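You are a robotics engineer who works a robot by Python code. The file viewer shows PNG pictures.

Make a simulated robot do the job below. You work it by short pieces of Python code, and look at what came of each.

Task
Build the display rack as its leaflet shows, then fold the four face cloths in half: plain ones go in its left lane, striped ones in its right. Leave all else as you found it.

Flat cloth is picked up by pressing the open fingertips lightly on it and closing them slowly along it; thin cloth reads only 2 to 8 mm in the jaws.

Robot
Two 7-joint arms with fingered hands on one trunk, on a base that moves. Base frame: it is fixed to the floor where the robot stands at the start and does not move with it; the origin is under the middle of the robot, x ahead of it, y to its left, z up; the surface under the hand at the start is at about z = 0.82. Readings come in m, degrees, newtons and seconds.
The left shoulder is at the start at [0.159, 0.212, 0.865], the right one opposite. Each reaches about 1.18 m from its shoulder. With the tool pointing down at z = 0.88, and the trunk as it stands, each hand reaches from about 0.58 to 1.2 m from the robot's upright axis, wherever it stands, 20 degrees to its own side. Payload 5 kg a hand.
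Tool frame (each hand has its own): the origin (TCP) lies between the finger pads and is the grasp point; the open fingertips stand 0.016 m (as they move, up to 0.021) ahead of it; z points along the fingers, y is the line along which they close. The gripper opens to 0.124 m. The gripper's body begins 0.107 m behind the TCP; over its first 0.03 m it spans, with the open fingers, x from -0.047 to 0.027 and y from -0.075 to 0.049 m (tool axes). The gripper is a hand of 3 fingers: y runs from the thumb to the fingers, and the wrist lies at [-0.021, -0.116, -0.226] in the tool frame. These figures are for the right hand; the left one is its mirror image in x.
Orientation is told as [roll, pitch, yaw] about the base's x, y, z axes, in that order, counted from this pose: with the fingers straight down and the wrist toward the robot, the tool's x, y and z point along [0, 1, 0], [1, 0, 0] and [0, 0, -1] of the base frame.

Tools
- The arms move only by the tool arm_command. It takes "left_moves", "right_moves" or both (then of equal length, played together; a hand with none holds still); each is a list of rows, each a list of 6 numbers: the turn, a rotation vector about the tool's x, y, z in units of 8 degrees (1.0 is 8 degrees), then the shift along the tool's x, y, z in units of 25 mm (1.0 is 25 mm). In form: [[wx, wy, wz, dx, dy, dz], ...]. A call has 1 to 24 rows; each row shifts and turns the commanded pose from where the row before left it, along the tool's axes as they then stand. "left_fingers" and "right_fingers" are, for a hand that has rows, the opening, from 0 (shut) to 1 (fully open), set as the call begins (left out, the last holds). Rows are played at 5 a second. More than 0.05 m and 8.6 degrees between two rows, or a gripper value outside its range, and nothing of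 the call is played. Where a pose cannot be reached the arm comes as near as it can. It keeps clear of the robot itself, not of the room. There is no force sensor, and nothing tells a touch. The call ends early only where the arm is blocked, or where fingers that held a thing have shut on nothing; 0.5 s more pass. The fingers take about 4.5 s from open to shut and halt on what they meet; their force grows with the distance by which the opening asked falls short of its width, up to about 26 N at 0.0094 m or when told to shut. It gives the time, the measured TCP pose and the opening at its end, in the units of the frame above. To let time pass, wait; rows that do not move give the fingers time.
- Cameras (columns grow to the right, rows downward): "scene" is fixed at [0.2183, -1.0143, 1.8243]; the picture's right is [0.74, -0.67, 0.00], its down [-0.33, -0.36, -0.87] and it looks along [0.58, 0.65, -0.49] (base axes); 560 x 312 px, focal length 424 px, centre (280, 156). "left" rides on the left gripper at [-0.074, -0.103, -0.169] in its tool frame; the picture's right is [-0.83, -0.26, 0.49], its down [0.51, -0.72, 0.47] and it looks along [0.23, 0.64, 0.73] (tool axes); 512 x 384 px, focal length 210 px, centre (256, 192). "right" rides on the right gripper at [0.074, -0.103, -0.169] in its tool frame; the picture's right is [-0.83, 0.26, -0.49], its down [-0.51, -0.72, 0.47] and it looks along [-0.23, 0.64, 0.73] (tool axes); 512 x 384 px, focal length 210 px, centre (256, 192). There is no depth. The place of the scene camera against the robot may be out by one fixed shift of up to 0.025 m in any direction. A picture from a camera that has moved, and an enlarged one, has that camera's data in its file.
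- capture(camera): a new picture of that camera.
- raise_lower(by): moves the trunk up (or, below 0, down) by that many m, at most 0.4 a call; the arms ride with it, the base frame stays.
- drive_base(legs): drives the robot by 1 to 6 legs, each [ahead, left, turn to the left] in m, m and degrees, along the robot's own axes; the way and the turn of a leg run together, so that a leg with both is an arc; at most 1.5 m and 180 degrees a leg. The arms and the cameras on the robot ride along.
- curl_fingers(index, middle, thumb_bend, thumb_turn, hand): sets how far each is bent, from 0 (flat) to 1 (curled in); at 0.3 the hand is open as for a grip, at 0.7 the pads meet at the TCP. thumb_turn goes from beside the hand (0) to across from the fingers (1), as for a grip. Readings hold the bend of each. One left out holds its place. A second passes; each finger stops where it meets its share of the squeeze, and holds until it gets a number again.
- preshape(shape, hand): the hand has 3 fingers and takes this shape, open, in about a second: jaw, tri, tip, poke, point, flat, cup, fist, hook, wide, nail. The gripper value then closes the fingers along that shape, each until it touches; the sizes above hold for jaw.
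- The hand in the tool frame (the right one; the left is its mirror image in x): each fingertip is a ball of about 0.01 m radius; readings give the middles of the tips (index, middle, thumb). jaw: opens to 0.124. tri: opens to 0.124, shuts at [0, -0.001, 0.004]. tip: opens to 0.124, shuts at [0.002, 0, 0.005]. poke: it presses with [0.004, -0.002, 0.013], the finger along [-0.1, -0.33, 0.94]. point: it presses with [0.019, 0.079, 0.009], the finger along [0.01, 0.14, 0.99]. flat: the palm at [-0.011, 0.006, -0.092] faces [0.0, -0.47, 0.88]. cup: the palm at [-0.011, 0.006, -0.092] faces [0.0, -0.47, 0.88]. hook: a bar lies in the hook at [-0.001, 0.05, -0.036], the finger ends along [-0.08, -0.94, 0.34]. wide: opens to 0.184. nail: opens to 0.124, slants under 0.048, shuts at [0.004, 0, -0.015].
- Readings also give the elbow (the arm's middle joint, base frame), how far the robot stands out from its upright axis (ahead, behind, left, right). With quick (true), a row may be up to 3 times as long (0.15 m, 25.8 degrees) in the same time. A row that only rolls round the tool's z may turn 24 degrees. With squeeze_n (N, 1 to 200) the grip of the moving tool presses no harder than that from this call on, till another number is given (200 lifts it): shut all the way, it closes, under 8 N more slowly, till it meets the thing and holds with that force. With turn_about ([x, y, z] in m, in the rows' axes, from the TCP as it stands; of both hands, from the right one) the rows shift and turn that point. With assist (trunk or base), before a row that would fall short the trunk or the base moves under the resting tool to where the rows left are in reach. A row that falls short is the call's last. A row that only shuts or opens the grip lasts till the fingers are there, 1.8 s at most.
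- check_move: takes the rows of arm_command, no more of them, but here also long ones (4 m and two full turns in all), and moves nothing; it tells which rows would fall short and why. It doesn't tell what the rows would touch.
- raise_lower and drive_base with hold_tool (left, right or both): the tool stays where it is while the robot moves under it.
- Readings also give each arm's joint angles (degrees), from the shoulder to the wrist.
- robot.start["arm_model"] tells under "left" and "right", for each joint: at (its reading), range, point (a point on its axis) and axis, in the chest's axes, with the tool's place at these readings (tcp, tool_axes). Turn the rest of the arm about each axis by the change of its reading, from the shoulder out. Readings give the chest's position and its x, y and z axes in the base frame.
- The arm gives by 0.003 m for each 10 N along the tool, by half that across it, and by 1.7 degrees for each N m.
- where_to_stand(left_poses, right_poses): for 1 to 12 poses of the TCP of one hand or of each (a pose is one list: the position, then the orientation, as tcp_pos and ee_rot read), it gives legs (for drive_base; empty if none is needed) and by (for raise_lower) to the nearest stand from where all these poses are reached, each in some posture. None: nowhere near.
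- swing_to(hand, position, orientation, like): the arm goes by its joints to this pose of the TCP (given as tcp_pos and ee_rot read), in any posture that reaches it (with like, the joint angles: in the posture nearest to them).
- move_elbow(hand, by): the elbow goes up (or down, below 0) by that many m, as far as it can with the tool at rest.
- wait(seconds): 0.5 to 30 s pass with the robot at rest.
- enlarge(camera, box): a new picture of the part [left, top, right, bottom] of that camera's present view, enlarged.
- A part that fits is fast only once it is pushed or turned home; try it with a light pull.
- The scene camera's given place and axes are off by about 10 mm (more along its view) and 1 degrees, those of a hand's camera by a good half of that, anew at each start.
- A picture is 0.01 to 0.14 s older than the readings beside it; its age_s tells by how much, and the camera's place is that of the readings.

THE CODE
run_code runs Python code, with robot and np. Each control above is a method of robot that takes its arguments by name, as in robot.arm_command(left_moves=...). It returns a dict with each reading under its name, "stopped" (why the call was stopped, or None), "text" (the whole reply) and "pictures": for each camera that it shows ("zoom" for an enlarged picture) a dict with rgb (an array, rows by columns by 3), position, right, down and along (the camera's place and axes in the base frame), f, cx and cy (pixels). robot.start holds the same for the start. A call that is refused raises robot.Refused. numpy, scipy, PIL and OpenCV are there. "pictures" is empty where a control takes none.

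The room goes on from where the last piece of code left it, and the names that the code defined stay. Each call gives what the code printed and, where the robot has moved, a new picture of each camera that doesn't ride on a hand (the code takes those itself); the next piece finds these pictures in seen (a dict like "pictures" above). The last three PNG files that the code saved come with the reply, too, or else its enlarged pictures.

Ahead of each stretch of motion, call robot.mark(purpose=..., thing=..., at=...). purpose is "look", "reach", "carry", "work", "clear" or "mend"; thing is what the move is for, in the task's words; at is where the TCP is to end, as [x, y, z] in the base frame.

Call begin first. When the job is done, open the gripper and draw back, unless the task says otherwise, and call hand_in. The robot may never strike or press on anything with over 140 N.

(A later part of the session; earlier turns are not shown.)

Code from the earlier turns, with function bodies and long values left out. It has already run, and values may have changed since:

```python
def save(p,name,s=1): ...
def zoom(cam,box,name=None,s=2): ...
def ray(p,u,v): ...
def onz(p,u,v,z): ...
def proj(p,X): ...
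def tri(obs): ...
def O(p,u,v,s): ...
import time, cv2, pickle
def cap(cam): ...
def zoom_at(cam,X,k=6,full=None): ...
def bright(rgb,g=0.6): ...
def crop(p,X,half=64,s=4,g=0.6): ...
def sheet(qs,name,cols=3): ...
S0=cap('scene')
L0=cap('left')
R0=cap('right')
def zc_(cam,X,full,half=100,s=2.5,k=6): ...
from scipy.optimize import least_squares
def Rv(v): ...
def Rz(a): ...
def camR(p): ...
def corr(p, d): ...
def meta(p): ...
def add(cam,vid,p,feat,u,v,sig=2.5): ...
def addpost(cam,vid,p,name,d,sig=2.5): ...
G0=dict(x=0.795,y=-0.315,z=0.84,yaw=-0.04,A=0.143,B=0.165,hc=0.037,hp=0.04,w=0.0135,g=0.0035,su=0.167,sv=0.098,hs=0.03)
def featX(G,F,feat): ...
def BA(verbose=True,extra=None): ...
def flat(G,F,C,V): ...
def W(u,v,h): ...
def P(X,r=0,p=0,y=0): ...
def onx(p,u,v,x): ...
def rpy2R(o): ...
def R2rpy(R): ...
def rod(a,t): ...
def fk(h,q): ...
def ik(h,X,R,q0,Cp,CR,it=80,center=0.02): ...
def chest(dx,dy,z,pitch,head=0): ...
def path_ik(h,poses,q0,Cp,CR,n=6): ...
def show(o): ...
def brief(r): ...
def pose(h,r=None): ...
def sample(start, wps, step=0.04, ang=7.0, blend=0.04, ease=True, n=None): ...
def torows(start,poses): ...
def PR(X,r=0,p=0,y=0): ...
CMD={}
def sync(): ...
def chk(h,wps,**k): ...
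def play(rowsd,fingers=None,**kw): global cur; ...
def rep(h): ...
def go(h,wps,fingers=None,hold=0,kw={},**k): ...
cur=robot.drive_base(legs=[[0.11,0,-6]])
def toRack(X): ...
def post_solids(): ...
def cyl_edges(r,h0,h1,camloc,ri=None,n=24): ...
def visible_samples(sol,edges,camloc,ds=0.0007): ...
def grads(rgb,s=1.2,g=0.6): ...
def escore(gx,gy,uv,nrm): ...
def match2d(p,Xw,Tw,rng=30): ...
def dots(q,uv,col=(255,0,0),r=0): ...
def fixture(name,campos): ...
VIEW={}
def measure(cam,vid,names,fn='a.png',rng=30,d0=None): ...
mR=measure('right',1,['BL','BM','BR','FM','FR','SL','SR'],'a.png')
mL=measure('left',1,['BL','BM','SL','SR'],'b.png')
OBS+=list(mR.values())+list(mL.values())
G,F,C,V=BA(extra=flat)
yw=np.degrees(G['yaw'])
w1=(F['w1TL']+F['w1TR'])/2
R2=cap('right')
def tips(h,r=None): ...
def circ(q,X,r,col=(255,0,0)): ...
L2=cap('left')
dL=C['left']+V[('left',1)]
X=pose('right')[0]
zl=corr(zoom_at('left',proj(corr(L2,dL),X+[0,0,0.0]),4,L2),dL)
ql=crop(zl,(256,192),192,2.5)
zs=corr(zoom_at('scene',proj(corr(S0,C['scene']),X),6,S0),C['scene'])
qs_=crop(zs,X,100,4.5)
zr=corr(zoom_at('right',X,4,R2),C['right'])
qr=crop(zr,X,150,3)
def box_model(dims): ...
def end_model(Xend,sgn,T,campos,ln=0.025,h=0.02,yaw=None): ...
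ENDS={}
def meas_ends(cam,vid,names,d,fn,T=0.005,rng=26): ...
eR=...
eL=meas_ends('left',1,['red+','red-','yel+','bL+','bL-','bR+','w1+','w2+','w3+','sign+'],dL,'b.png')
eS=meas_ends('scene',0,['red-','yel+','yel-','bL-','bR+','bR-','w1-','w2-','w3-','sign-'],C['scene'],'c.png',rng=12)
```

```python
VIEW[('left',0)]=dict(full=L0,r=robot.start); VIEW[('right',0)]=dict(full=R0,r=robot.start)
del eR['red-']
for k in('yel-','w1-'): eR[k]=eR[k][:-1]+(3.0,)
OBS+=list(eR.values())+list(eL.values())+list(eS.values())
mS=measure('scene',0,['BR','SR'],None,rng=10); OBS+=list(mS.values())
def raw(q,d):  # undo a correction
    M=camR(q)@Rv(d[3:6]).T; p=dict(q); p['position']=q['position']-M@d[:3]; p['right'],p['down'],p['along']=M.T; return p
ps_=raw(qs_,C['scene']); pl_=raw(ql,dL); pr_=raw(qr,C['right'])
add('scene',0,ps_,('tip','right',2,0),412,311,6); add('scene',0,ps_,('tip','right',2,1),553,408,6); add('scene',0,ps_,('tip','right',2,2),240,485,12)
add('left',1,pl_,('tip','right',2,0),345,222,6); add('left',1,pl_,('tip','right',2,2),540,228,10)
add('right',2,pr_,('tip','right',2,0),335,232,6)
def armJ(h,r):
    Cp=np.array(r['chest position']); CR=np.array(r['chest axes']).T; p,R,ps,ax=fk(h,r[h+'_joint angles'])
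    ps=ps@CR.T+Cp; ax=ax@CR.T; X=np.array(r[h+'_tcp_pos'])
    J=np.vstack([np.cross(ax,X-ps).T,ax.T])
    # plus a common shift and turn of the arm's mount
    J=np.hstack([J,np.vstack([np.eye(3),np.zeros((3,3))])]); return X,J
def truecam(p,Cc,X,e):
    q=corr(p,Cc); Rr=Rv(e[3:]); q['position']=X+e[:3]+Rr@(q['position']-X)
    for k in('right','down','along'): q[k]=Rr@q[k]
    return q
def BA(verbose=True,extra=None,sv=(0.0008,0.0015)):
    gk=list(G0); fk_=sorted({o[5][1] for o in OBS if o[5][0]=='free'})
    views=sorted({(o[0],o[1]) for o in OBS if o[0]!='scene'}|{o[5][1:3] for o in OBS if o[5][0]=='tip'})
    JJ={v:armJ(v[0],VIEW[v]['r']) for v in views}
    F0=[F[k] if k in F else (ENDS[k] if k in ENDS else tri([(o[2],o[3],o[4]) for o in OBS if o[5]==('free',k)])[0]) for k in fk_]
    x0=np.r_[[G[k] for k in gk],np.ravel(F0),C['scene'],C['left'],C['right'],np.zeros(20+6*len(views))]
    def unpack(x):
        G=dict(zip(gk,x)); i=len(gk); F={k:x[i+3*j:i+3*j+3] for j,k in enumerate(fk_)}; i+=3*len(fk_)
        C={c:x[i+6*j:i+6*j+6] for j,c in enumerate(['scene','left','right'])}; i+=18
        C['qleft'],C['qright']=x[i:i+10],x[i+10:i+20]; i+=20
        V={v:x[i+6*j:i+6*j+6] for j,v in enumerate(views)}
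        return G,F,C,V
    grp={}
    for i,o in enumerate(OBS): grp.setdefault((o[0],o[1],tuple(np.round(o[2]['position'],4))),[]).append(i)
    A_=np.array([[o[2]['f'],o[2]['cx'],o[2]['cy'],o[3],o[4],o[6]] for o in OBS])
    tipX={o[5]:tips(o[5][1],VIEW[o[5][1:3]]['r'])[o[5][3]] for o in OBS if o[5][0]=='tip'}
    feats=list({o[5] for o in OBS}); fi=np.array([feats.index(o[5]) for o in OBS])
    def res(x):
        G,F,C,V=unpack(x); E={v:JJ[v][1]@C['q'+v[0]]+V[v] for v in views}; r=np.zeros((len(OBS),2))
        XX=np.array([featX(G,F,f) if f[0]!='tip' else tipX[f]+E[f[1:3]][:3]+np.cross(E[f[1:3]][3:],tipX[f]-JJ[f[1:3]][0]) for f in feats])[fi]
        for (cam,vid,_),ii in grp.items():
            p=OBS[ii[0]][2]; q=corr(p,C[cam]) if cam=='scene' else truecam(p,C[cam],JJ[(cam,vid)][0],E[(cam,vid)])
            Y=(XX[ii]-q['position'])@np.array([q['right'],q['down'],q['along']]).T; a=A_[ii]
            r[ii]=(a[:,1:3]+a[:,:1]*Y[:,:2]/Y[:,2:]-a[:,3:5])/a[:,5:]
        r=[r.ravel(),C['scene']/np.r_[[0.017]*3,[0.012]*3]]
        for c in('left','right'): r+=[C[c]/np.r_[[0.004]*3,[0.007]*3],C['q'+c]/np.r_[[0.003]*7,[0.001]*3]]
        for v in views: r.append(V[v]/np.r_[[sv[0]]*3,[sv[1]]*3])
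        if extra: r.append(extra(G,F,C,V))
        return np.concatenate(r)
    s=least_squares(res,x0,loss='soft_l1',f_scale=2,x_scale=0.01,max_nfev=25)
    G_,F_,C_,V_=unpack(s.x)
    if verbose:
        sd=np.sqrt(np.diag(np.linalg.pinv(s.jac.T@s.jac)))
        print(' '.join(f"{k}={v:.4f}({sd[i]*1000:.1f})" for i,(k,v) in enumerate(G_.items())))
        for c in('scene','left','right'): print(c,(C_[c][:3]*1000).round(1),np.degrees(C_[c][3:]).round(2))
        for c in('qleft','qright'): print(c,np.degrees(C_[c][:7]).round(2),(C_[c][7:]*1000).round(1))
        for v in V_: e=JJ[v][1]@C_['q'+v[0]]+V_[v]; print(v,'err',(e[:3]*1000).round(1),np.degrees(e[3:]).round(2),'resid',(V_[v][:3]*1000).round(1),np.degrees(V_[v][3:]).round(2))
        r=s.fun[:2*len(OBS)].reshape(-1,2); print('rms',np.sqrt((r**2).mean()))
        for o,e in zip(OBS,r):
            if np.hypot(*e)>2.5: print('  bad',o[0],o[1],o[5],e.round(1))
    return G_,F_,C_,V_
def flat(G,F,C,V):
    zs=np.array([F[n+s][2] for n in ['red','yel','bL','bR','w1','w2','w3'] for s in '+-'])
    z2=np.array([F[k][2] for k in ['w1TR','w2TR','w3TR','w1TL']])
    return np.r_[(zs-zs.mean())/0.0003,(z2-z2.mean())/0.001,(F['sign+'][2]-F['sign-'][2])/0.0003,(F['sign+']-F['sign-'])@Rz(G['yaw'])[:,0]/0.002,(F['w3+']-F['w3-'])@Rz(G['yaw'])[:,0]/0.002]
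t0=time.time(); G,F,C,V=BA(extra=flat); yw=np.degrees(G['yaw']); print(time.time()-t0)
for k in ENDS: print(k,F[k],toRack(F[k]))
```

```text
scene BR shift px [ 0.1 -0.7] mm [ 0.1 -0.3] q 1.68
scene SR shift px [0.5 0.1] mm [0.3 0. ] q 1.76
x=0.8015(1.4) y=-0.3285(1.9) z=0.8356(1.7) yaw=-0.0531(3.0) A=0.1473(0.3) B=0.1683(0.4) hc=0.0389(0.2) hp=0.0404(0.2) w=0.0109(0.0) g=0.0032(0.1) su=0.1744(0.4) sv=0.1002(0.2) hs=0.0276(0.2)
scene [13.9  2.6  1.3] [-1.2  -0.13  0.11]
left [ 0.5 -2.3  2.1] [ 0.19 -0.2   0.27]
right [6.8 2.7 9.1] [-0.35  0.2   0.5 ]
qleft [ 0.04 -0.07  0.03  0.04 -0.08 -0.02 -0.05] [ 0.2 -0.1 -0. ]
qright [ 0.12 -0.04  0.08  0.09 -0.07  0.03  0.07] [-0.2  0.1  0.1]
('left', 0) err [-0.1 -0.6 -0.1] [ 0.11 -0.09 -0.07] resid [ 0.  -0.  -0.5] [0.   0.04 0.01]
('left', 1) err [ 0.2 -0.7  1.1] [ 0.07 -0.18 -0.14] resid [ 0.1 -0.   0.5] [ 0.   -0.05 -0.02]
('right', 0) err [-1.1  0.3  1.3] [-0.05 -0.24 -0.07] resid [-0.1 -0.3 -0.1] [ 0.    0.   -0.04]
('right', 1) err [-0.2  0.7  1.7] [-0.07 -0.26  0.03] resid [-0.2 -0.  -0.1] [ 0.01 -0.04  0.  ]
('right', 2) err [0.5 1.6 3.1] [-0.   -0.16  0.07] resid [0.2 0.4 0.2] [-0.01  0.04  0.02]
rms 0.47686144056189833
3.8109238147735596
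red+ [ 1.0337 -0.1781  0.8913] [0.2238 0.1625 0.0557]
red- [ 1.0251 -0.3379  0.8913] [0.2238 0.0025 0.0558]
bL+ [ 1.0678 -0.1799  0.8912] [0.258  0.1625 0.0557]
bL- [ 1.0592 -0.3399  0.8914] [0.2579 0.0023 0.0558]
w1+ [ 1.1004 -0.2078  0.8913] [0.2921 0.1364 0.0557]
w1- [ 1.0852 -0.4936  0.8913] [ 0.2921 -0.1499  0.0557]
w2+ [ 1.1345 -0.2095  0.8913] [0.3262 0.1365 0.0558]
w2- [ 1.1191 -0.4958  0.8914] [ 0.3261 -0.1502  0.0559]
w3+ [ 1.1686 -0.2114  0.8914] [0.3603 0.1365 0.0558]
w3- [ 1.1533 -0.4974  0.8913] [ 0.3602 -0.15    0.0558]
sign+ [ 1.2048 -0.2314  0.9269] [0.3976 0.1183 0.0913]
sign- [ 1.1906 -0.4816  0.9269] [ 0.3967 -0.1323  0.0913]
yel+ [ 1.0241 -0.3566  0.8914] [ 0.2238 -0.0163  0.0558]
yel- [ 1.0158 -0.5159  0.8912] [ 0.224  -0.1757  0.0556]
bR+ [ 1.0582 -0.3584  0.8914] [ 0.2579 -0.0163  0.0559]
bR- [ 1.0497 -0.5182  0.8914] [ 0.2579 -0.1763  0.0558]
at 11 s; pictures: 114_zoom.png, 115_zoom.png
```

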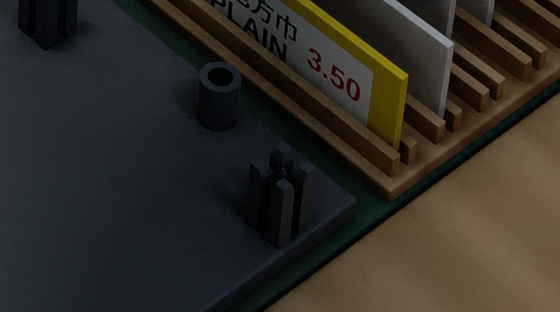

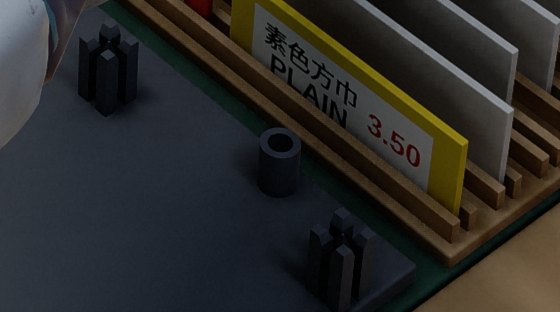

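```python
def herr(h,r=None,resid=None):
    r=r or cur; X,J=armJ(h,r); e=J@C['q'+h]
    return X,(e if resid is None else e+resid)
def tcam(cam,p,r=None,resid=None):
    if cam=='scene': return corr(p,C['scene'])
    X,e=herr(cam,r,resid); return truecam(p,C[cam],X,e)
def tpose(h,r=None,resid=None):
    X,e=herr(h,r,resid); return X+e[:3],Rv(e[3:])@pose(h,r)[1]
Xt,Rt=tpose('right',resid=V[('right',2)])
def ontool(p,u,v,xt):
    o,d=ray(p,u,v); o=Rt.T@(o-Xt); d=Rt.T@d; return o+d*(xt-o[0])/d[0]
s_=tcam('scene',ps_); l_=tcam('left',pl_,resid=V[('left',1)])
for xt in(-0.026,-0.028,-0.030): print('mid DIP',ontool(s_,717,322,xt),'PIP',ontool(s_,842,57,xt))
for xt in(-0.011,-0.013): print('thumb IP',ontool(s_,269,367,xt))
for xt in(0.011,0.013,0.015): print('thumb IP L',ontool(l_,545,133,xt))
for xt in(0.020,0.022): print('index DIP L',ontool(l_,251,163,xt),'PIP',ontool(l_,195,10,xt))
print('disc radius',np.linalg.norm(ontool(s_,717,322,-0.028)-ontool(s_,745,248,-0.028)))
```

```text
mid DIP [-0.026   0.0343 -0.0074] PIP [-0.026   0.0526 -0.0384]
mid DIP [-0.028   0.0318 -0.0099] PIP [-0.028   0.05   -0.0408]
mid DIP [-0.03    0.0294 -0.0124] PIP [-0.03    0.0475 -0.0432]
thumb IP [-0.011  -0.0284 -0.0232]
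thumb IP [-0.013  -0.0306 -0.0256]
thumb IP L [ 0.011  -0.0319 -0.0203]
thumb IP L [ 0.013  -0.0342 -0.0219]
thumb IP L [ 0.015  -0.0365 -0.0235]
index DIP L [ 0.02    0.028  -0.0133] PIP [ 0.02    0.0412 -0.0382]
index DIP L [ 0.022   0.0253 -0.015 ] PIP [ 0.022   0.0383 -0.0398]
disc radius 0.010059749065739915
at 11 s; pictures: none, as the robot has not moved
```

```python
def told(h,X,R,e=None):
    if e is None: e=herr(h)[1]
    return (np.array(X)-e[:3],Rv(-e[3:])@R)
def ctr(n): return (F[n+'+']+F[n+'-'])/2
def Ry(y=0,r=0,p=0): return rpy2R([r,p,yw+y])
e=herr('right',resid=V[('right',2)])[1]
Rg=Ry(); Xg=ctr('w1')+Rg@[0.002,0.0005,0.005]
T=told('right',Xg,Rg,e); print(T[0],CMD['right'][0])
robot.mark(purpose='reach',thing='first long wall',at=list(T[0]))
go('right',[(T[0]+[0,0,0.025],T[1]),T],fingers=0.10,step=0.012,blend=0.01)
print(cur['right_fingertips'])
save(crop(zoom_at('left',proj(tcam('left',L2),Xg),5,L2),(256,192),190,2.5),'a.png')
save(crop(zoom_at('right',(255,205),3,R2),(256,192),190,2.5),'b.png')
```

```text
[ 1.093  -0.3504  0.8832] [ 1.0887 -0.3421  0.9514]
t=13.4 right [ 1.0925 -0.3499  0.8906] [0.0, -0.7, -3.4] gap 0.0127 off [-0.4682  0.4919  7.4187] mm [-0.  -0.9 -0.3] q [114.3, 35.4, -79.9, 66.4, -117.6, 59.2, -147.2] elbz 1.1031
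[[0.0084, 0.016, 0.0052], [-0.0151, 0.014, 0.0044], [-0.0004, -0.017, 0.003]]
at 13 s; pictures: scene, a.png, b.png
```

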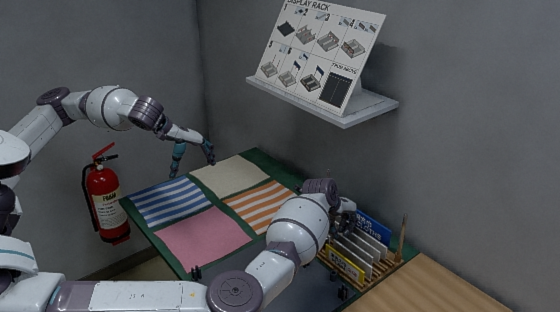

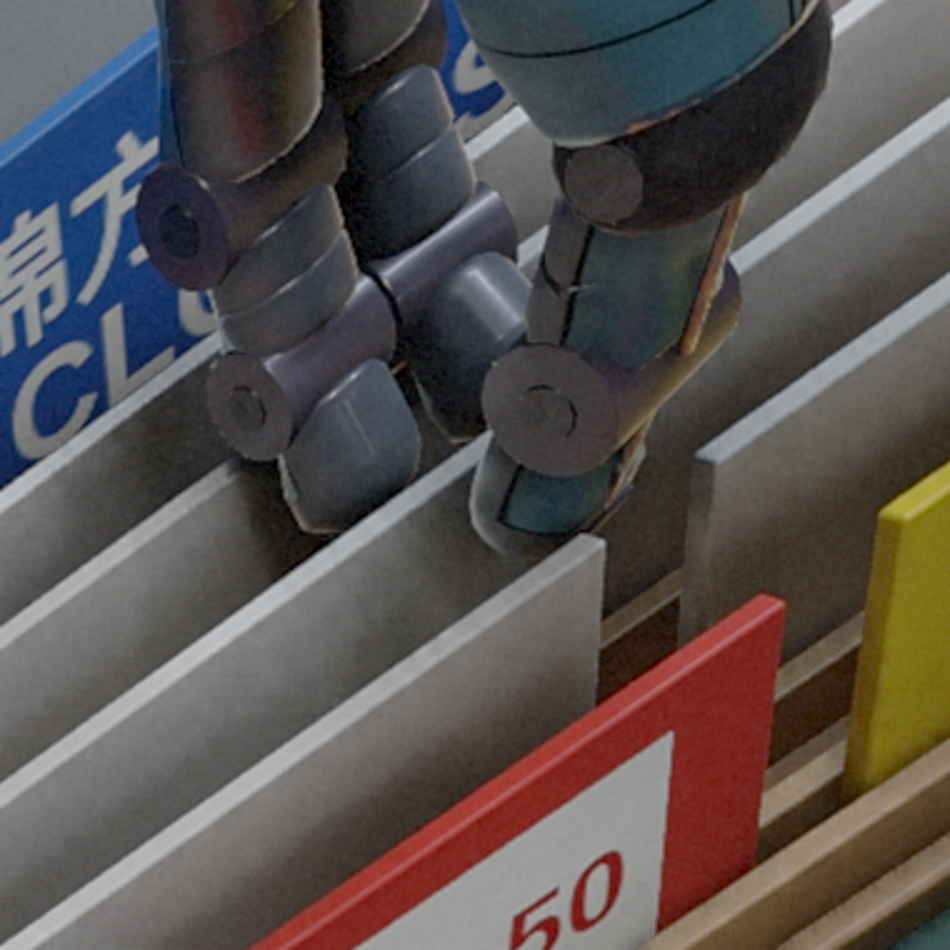

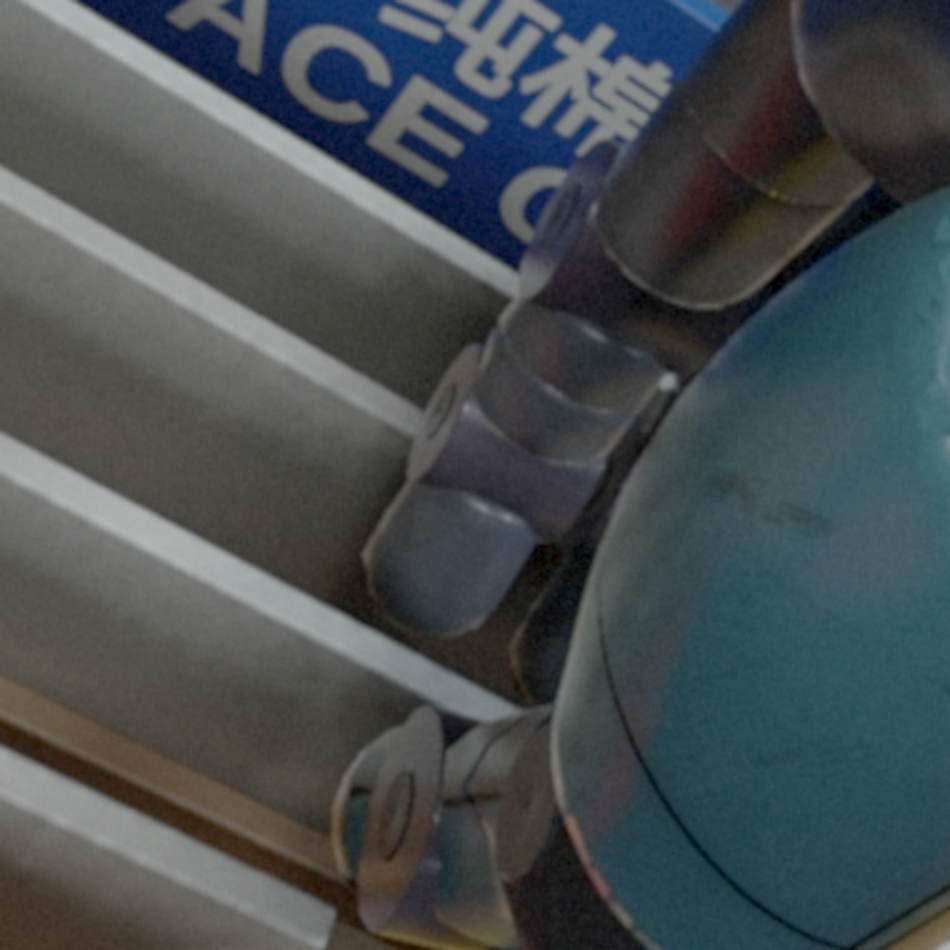

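```python
def line(q,a,b,col=(255,0,0),n=300): dots(q,proj(q,np.linspace(a,b,n)),col)
zl=zoom_at('left',proj(tcam('left',L2),Xg),6,L2); ql=crop(tcam('left',zl,resid=V[('left',1)]),Xg,130,4)
zr=zoom_at('right',(255,205),4,R2); qr=crop(tcam('right',zr,resid=V[('right',2)]),(256,192),190,2.5)
zs=zoom_at('scene',proj(tcam('scene',S0),Xg),6,S0); qs_=crop(tcam('scene',zs),Xg,100,5)
Xt,Rt=tpose('right',resid=V[('right',2)]); print(Xt,Rt.T@(ctr('w2')-Xt),Rt.T@(ctr('w1')-Xt))
for q in(ql,qr,qs_):
    for t in cur['right_fingertips']: circ(q,Xt+Rt@t,0.0105,(0,255,0))
    for n in('w1','w2','bL'):
        for s in(-1,1): line(q,F[n+'+']+[s*0.0025,0,0],F[n+'-']+[s*0.0025,0,0])
save(ql,'a.png'); save(qr,'b.png'); save(qs_,'c.png')
```

```text
[ 1.0932 -0.3482  0.8937] [-0.0025  0.0338  0.0028] [-0.0025 -0.0002  0.0024]
at 13 s; pictures: a.png, b.png, c.png
```

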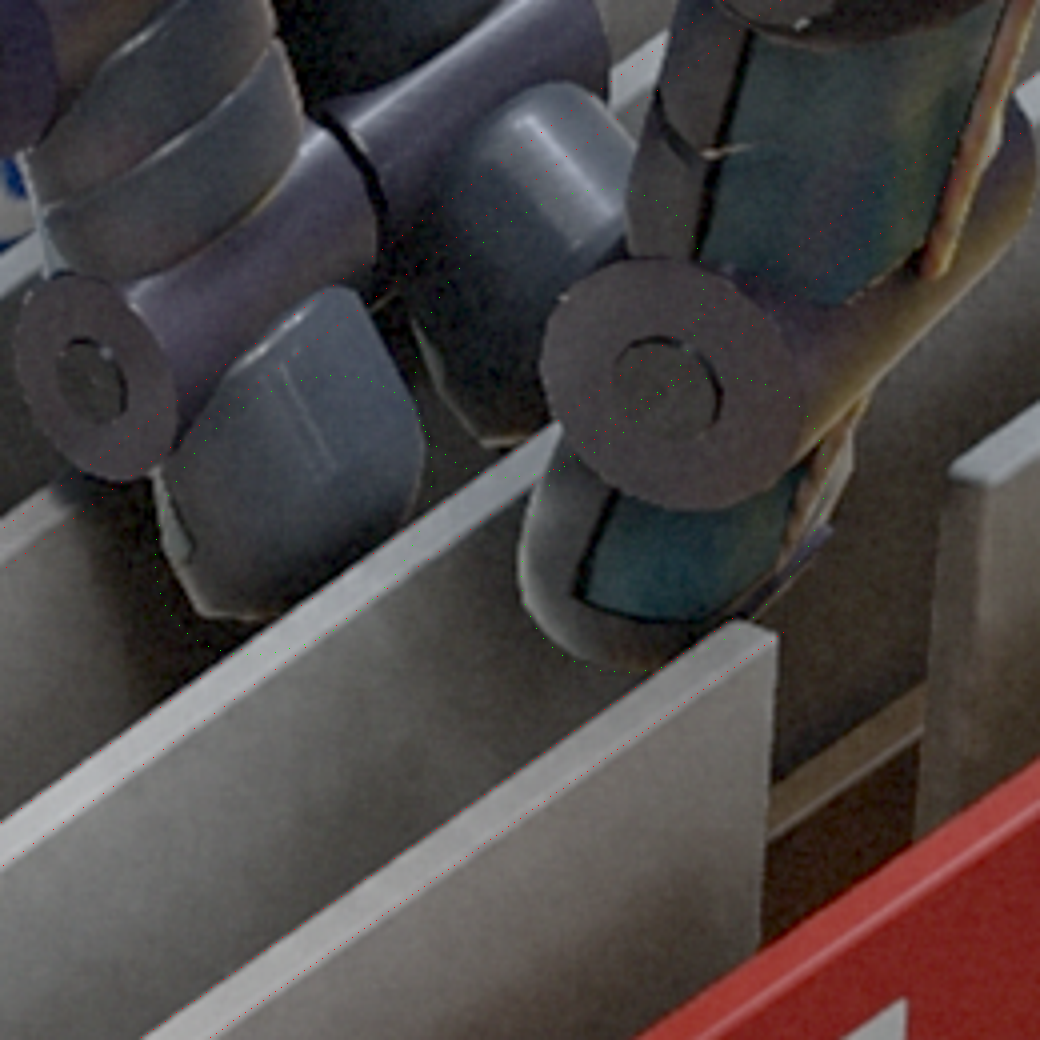

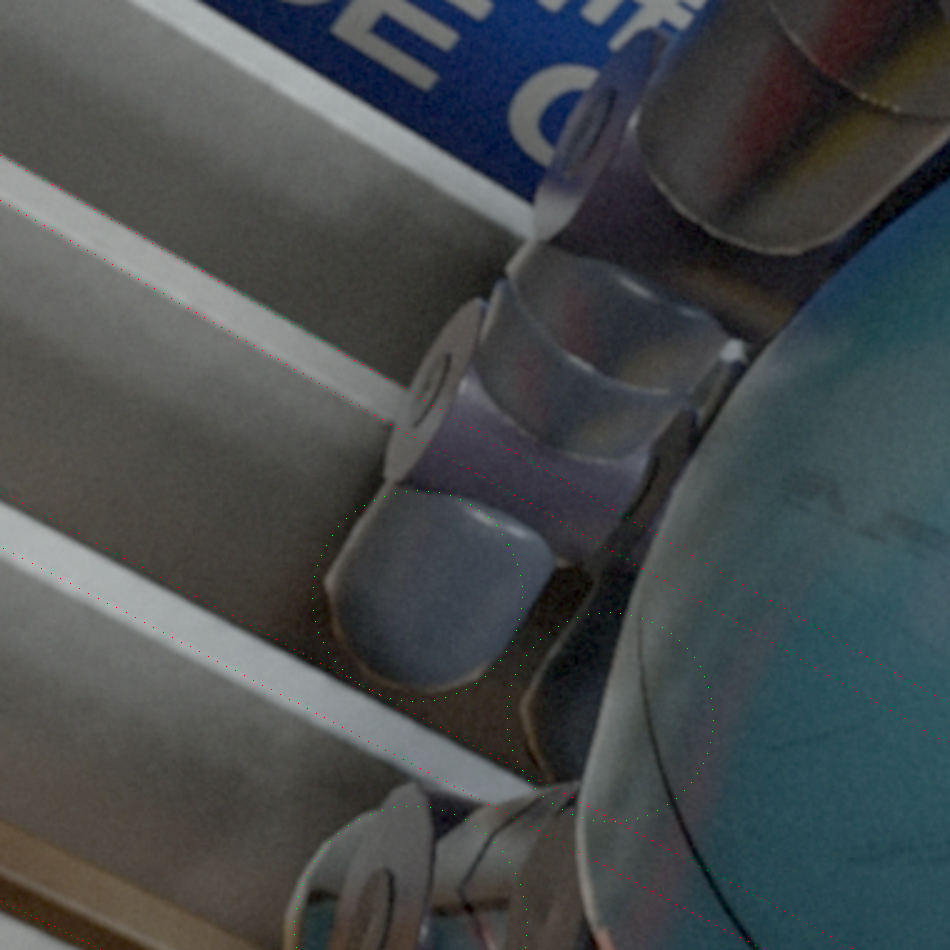

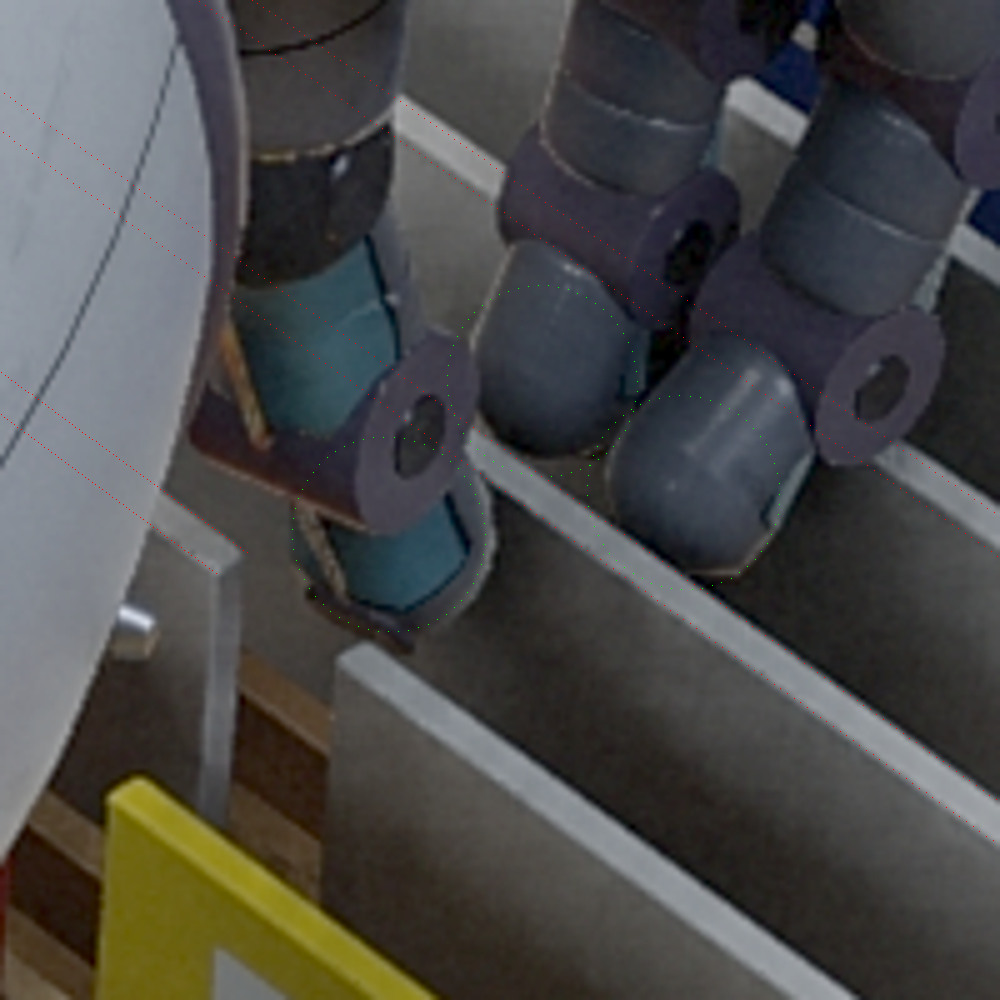

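```python
Rg=Rz(G['yaw'])@rpy2R([0,-5,0]); Xg=ctr('w1')+Rz(G['yaw'])@[-0.003,0.002,-0.003]
T=told('right',Xg,Rg,e)
go('right',[T],n=2,ease=False)
print(cur['right_fingertips'])
def look3(X,fn='a.png',half=0.03,cams=('left','right','scene'),ov=None,size=500):
    qs=[]
    for cam in cams:
        full=cap(cam); fc=tcam(cam,full); uv=proj(fc,X); H_,W_=full['rgb'].shape[:2]
        dep=(X-fc['position'])@fc['along']
        if dep<0.02 or not(-20<uv[0]<W_+20 and -20<uv[1]<H_+20): print(cam,'out of view'); continue
        hp=half/dep*full['f']; k=max(1,min(6,H_/2/hp)); z=tcam(cam,zoom_at(cam,uv,k,full)); hp=int(half/dep*z['f'])
        q=crop(z,X,hp,size/2/hp); q['rgb']=cv2.resize(q['rgb'],(size,size))
        if ov: ov(q)
        qs.append(q)
    return sheet(qs,fn,cols=len(qs))
look3(Xg);
```

```text
t=14.3 right [ 1.0885 -0.3501  0.8882] [-0.2, -5.5, -3.4] gap 0.013 off [-0.9731  0.1061  3.0187] mm [-0.2 -0.6 -0.3] q [113.1, 38.2, -80.2, 71.9, -123.0, 55.7, -142.1] elbz 1.0961
[[0.0084, 0.016, 0.0052], [-0.0157, 0.0186, 0.0061], [-0.0004, -0.017, 0.003]]
at 14 s; pictures: scene, a.png
```

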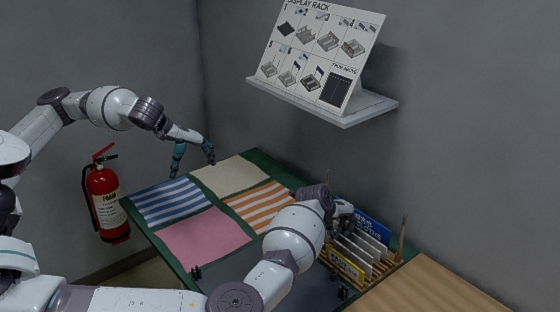

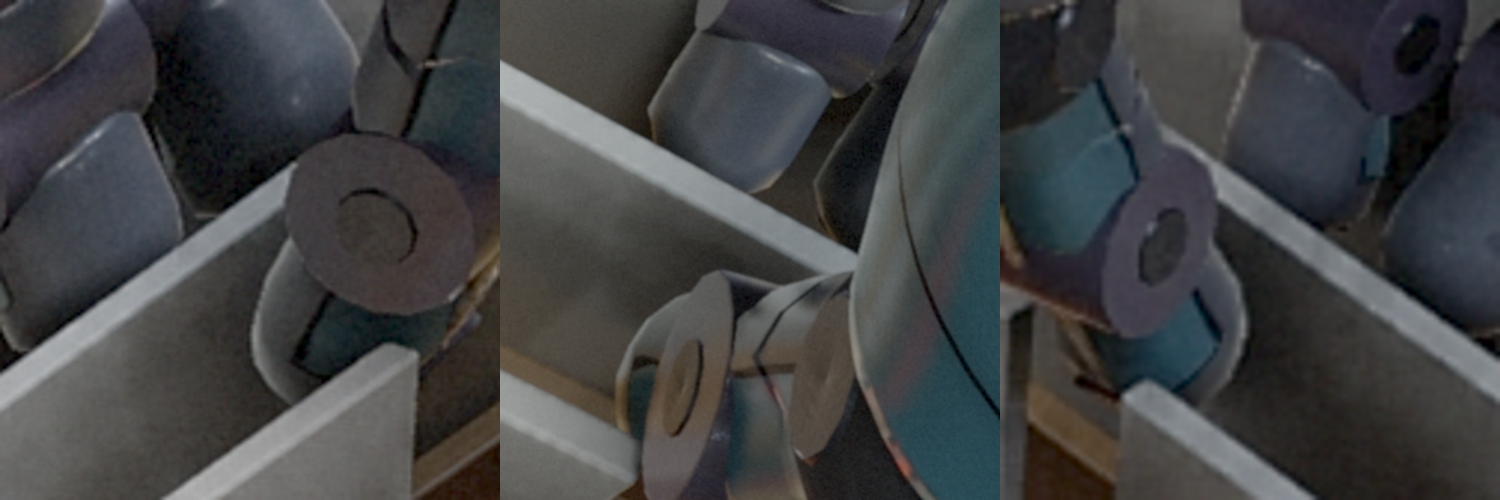

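```python
def grip(h,f,n=1,**kw):
    play({h:[[0]*6]*n},{h:f},**kw); rep(h); print(cur[h+'_fingertips'])
grip('right',0)
look3(Xg);
```

```text
t=15.6 right [ 1.0888 -0.3499  0.8859] [-0.1, -5.1, -3.4] gap 0.0025 off [-0.6731  0.3061  0.7187] mm [-0.1 -0.3 -0.3] q [113.0, 38.0, -80.2, 71.6, -122.6, 55.8, -142.4] elbz 1.096
[[0.0064, 0.0081, 0.0056], [-0.0149, 0.0093, 0.0044], [0.0002, -0.0115, 0.0031]]
at 16 s; pictures: scene, a.png
```

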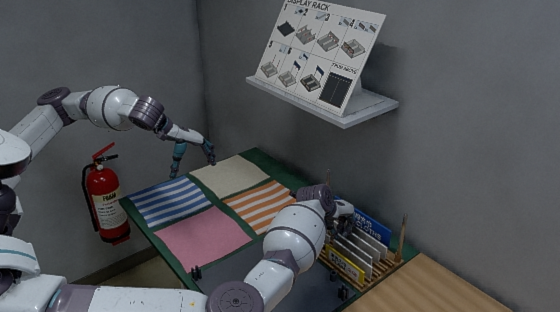

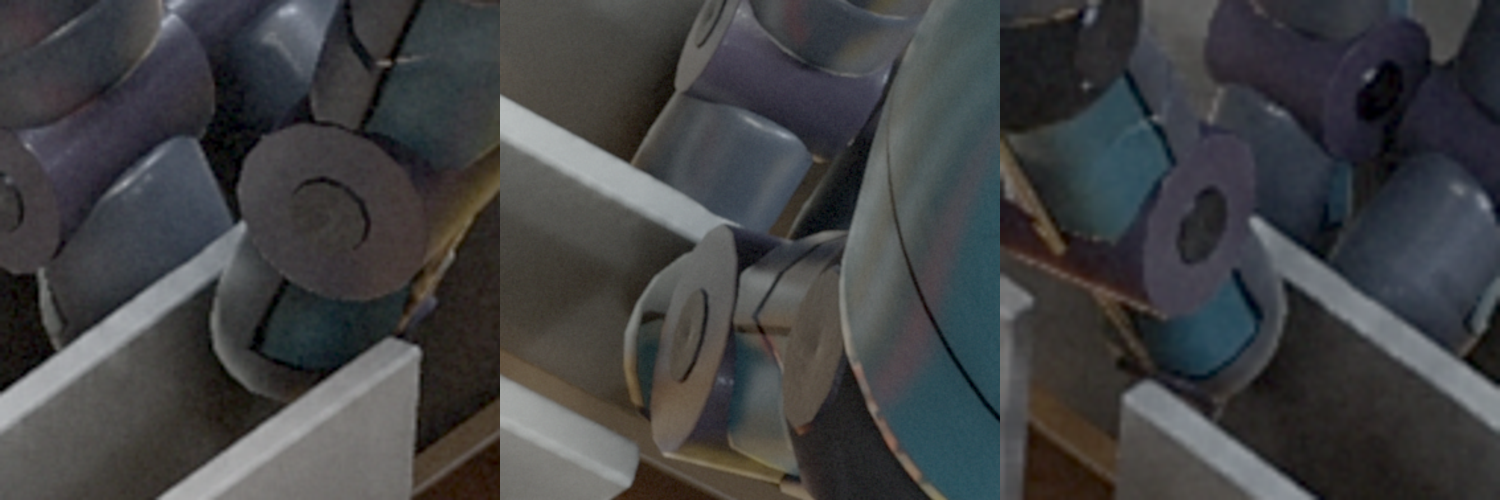

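```python
def carry_wall(v,h0=0.085):
    X0,R0_=CMD['right']; up=X0+[-0.002,0,0.03]; Xh=W(-0.002,v,0.118)-[0,0.001,0.003]
    mid=X0+[-0.012,0,h0]; m2=mid+(Xh-mid)*0.25; m2[2]=mid[2]+0.005; m3=mid+(Xh-mid)*0.9; m3[2]=mid[2]
    return [(up,R0_),(mid,Ry()),(m2,Ry(-12)),(m3,Ry(-85)),(Xh,Ry(-90))]
wp=carry_wall(-G['B']); chk('right',wp,step=0.03,blend=0.02)
```

```text
20 rows; every row is in reach
right fingertips at the last pose, as now bent (base frame): [[0.796, -0.505, 0.946], [0.774, -0.505, 0.947], [0.79, -0.486, 0.948]]
at 16 s; pictures: scene
```

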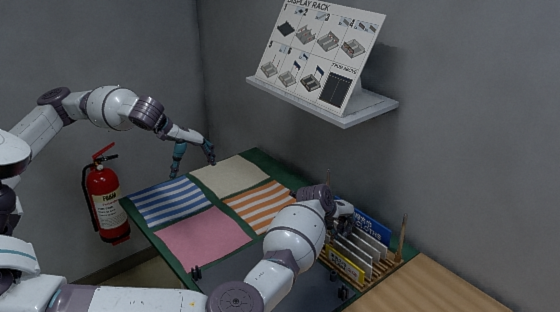

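```python
robot.mark(purpose='carry',thing='first long wall',at=list(W(0,-G['B'],0.056)))
go('right',wp,step=0.026,blend=0.02)
R3=cap('right'); save(R3,'a.png',2)
save(zoom_at('scene',proj(tcam('scene',S0),pose('right')[0]-[0,0,0.04]),3,S0),'b.png',2.5)
```

```text
t=20.5 right [ 0.7896 -0.4966  0.9502] [0.1, 0.1, -93.3] gap 0.0022 off [-0.9822  0.8694 -0.3568] mm [ 0.1 -0.1 -0.3] q [131.6, 58.3, -99.0, 105.3, -113.9, 112.3, -51.0] elbz 1.1927
at 20 s; pictures: scene, a.png, b.png
```

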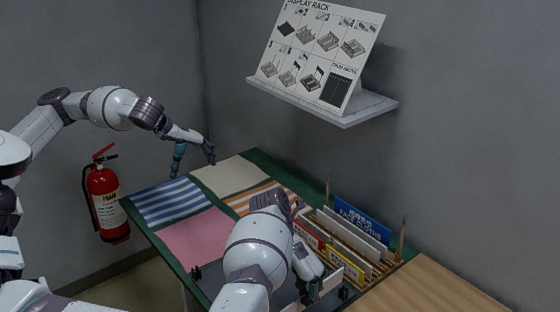

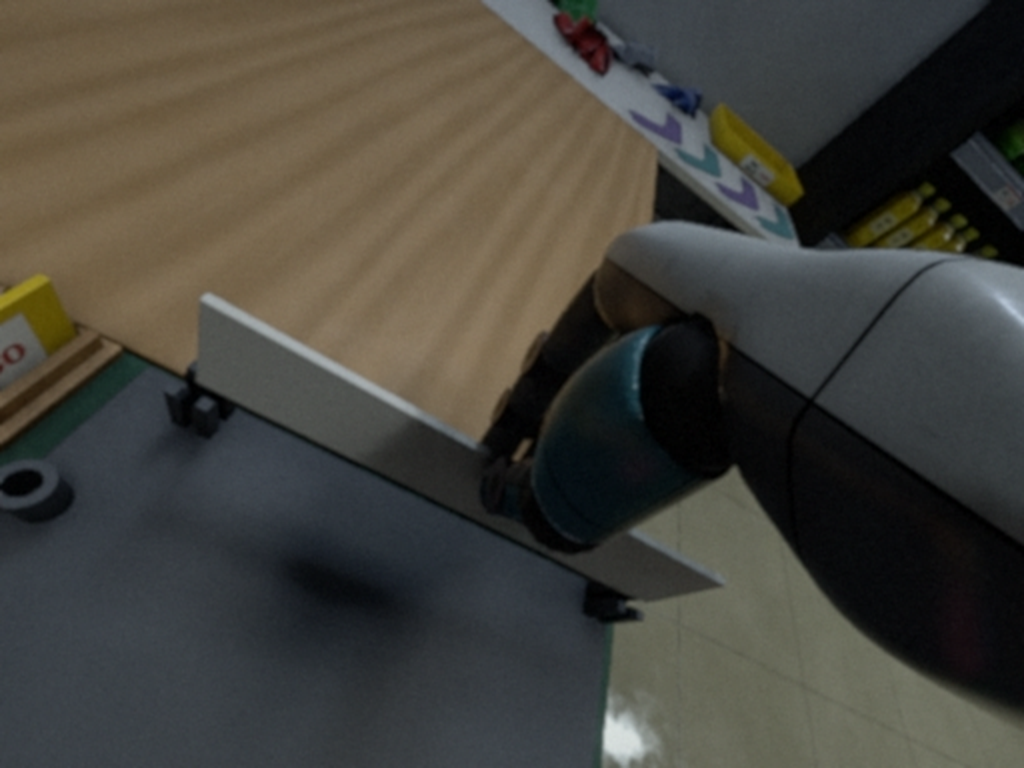

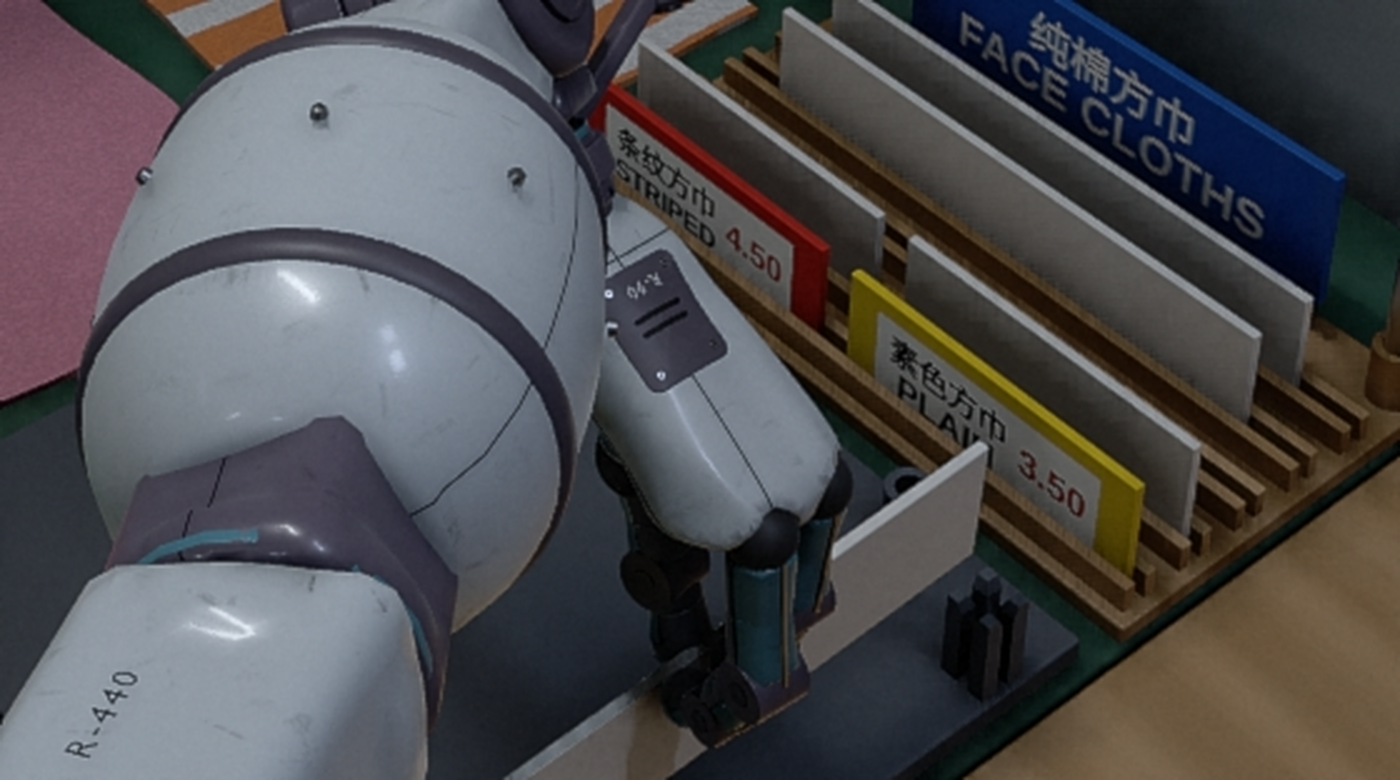

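```python
mR=measure('right',3,['BR','FR','SR'],'a.png',d0=None,rng=24)
zz=[zoom_at('right',uv,6,R3) for uv in[(103,168),(338,295)]]
qs=[crop(z,(256,192),190,2) for z in zz]+[crop(zoom_at('scene',proj(tcam('scene',S0),W(0.13,-0.168,0.07)),6,S0),(280,156),152,2.5)]
sh3=sheet(qs,'b.png')
```

```text
right BR shift px [18.5  7.8] mm [4.1 1.7] q 2.02
right FR shift px [4.5 8.8] mm [1.  2.1] q 2.28
right SR shift px [27.5  2.6] mm [5.5 0.5] q 2.74
at 20 s; pictures: a.png
```

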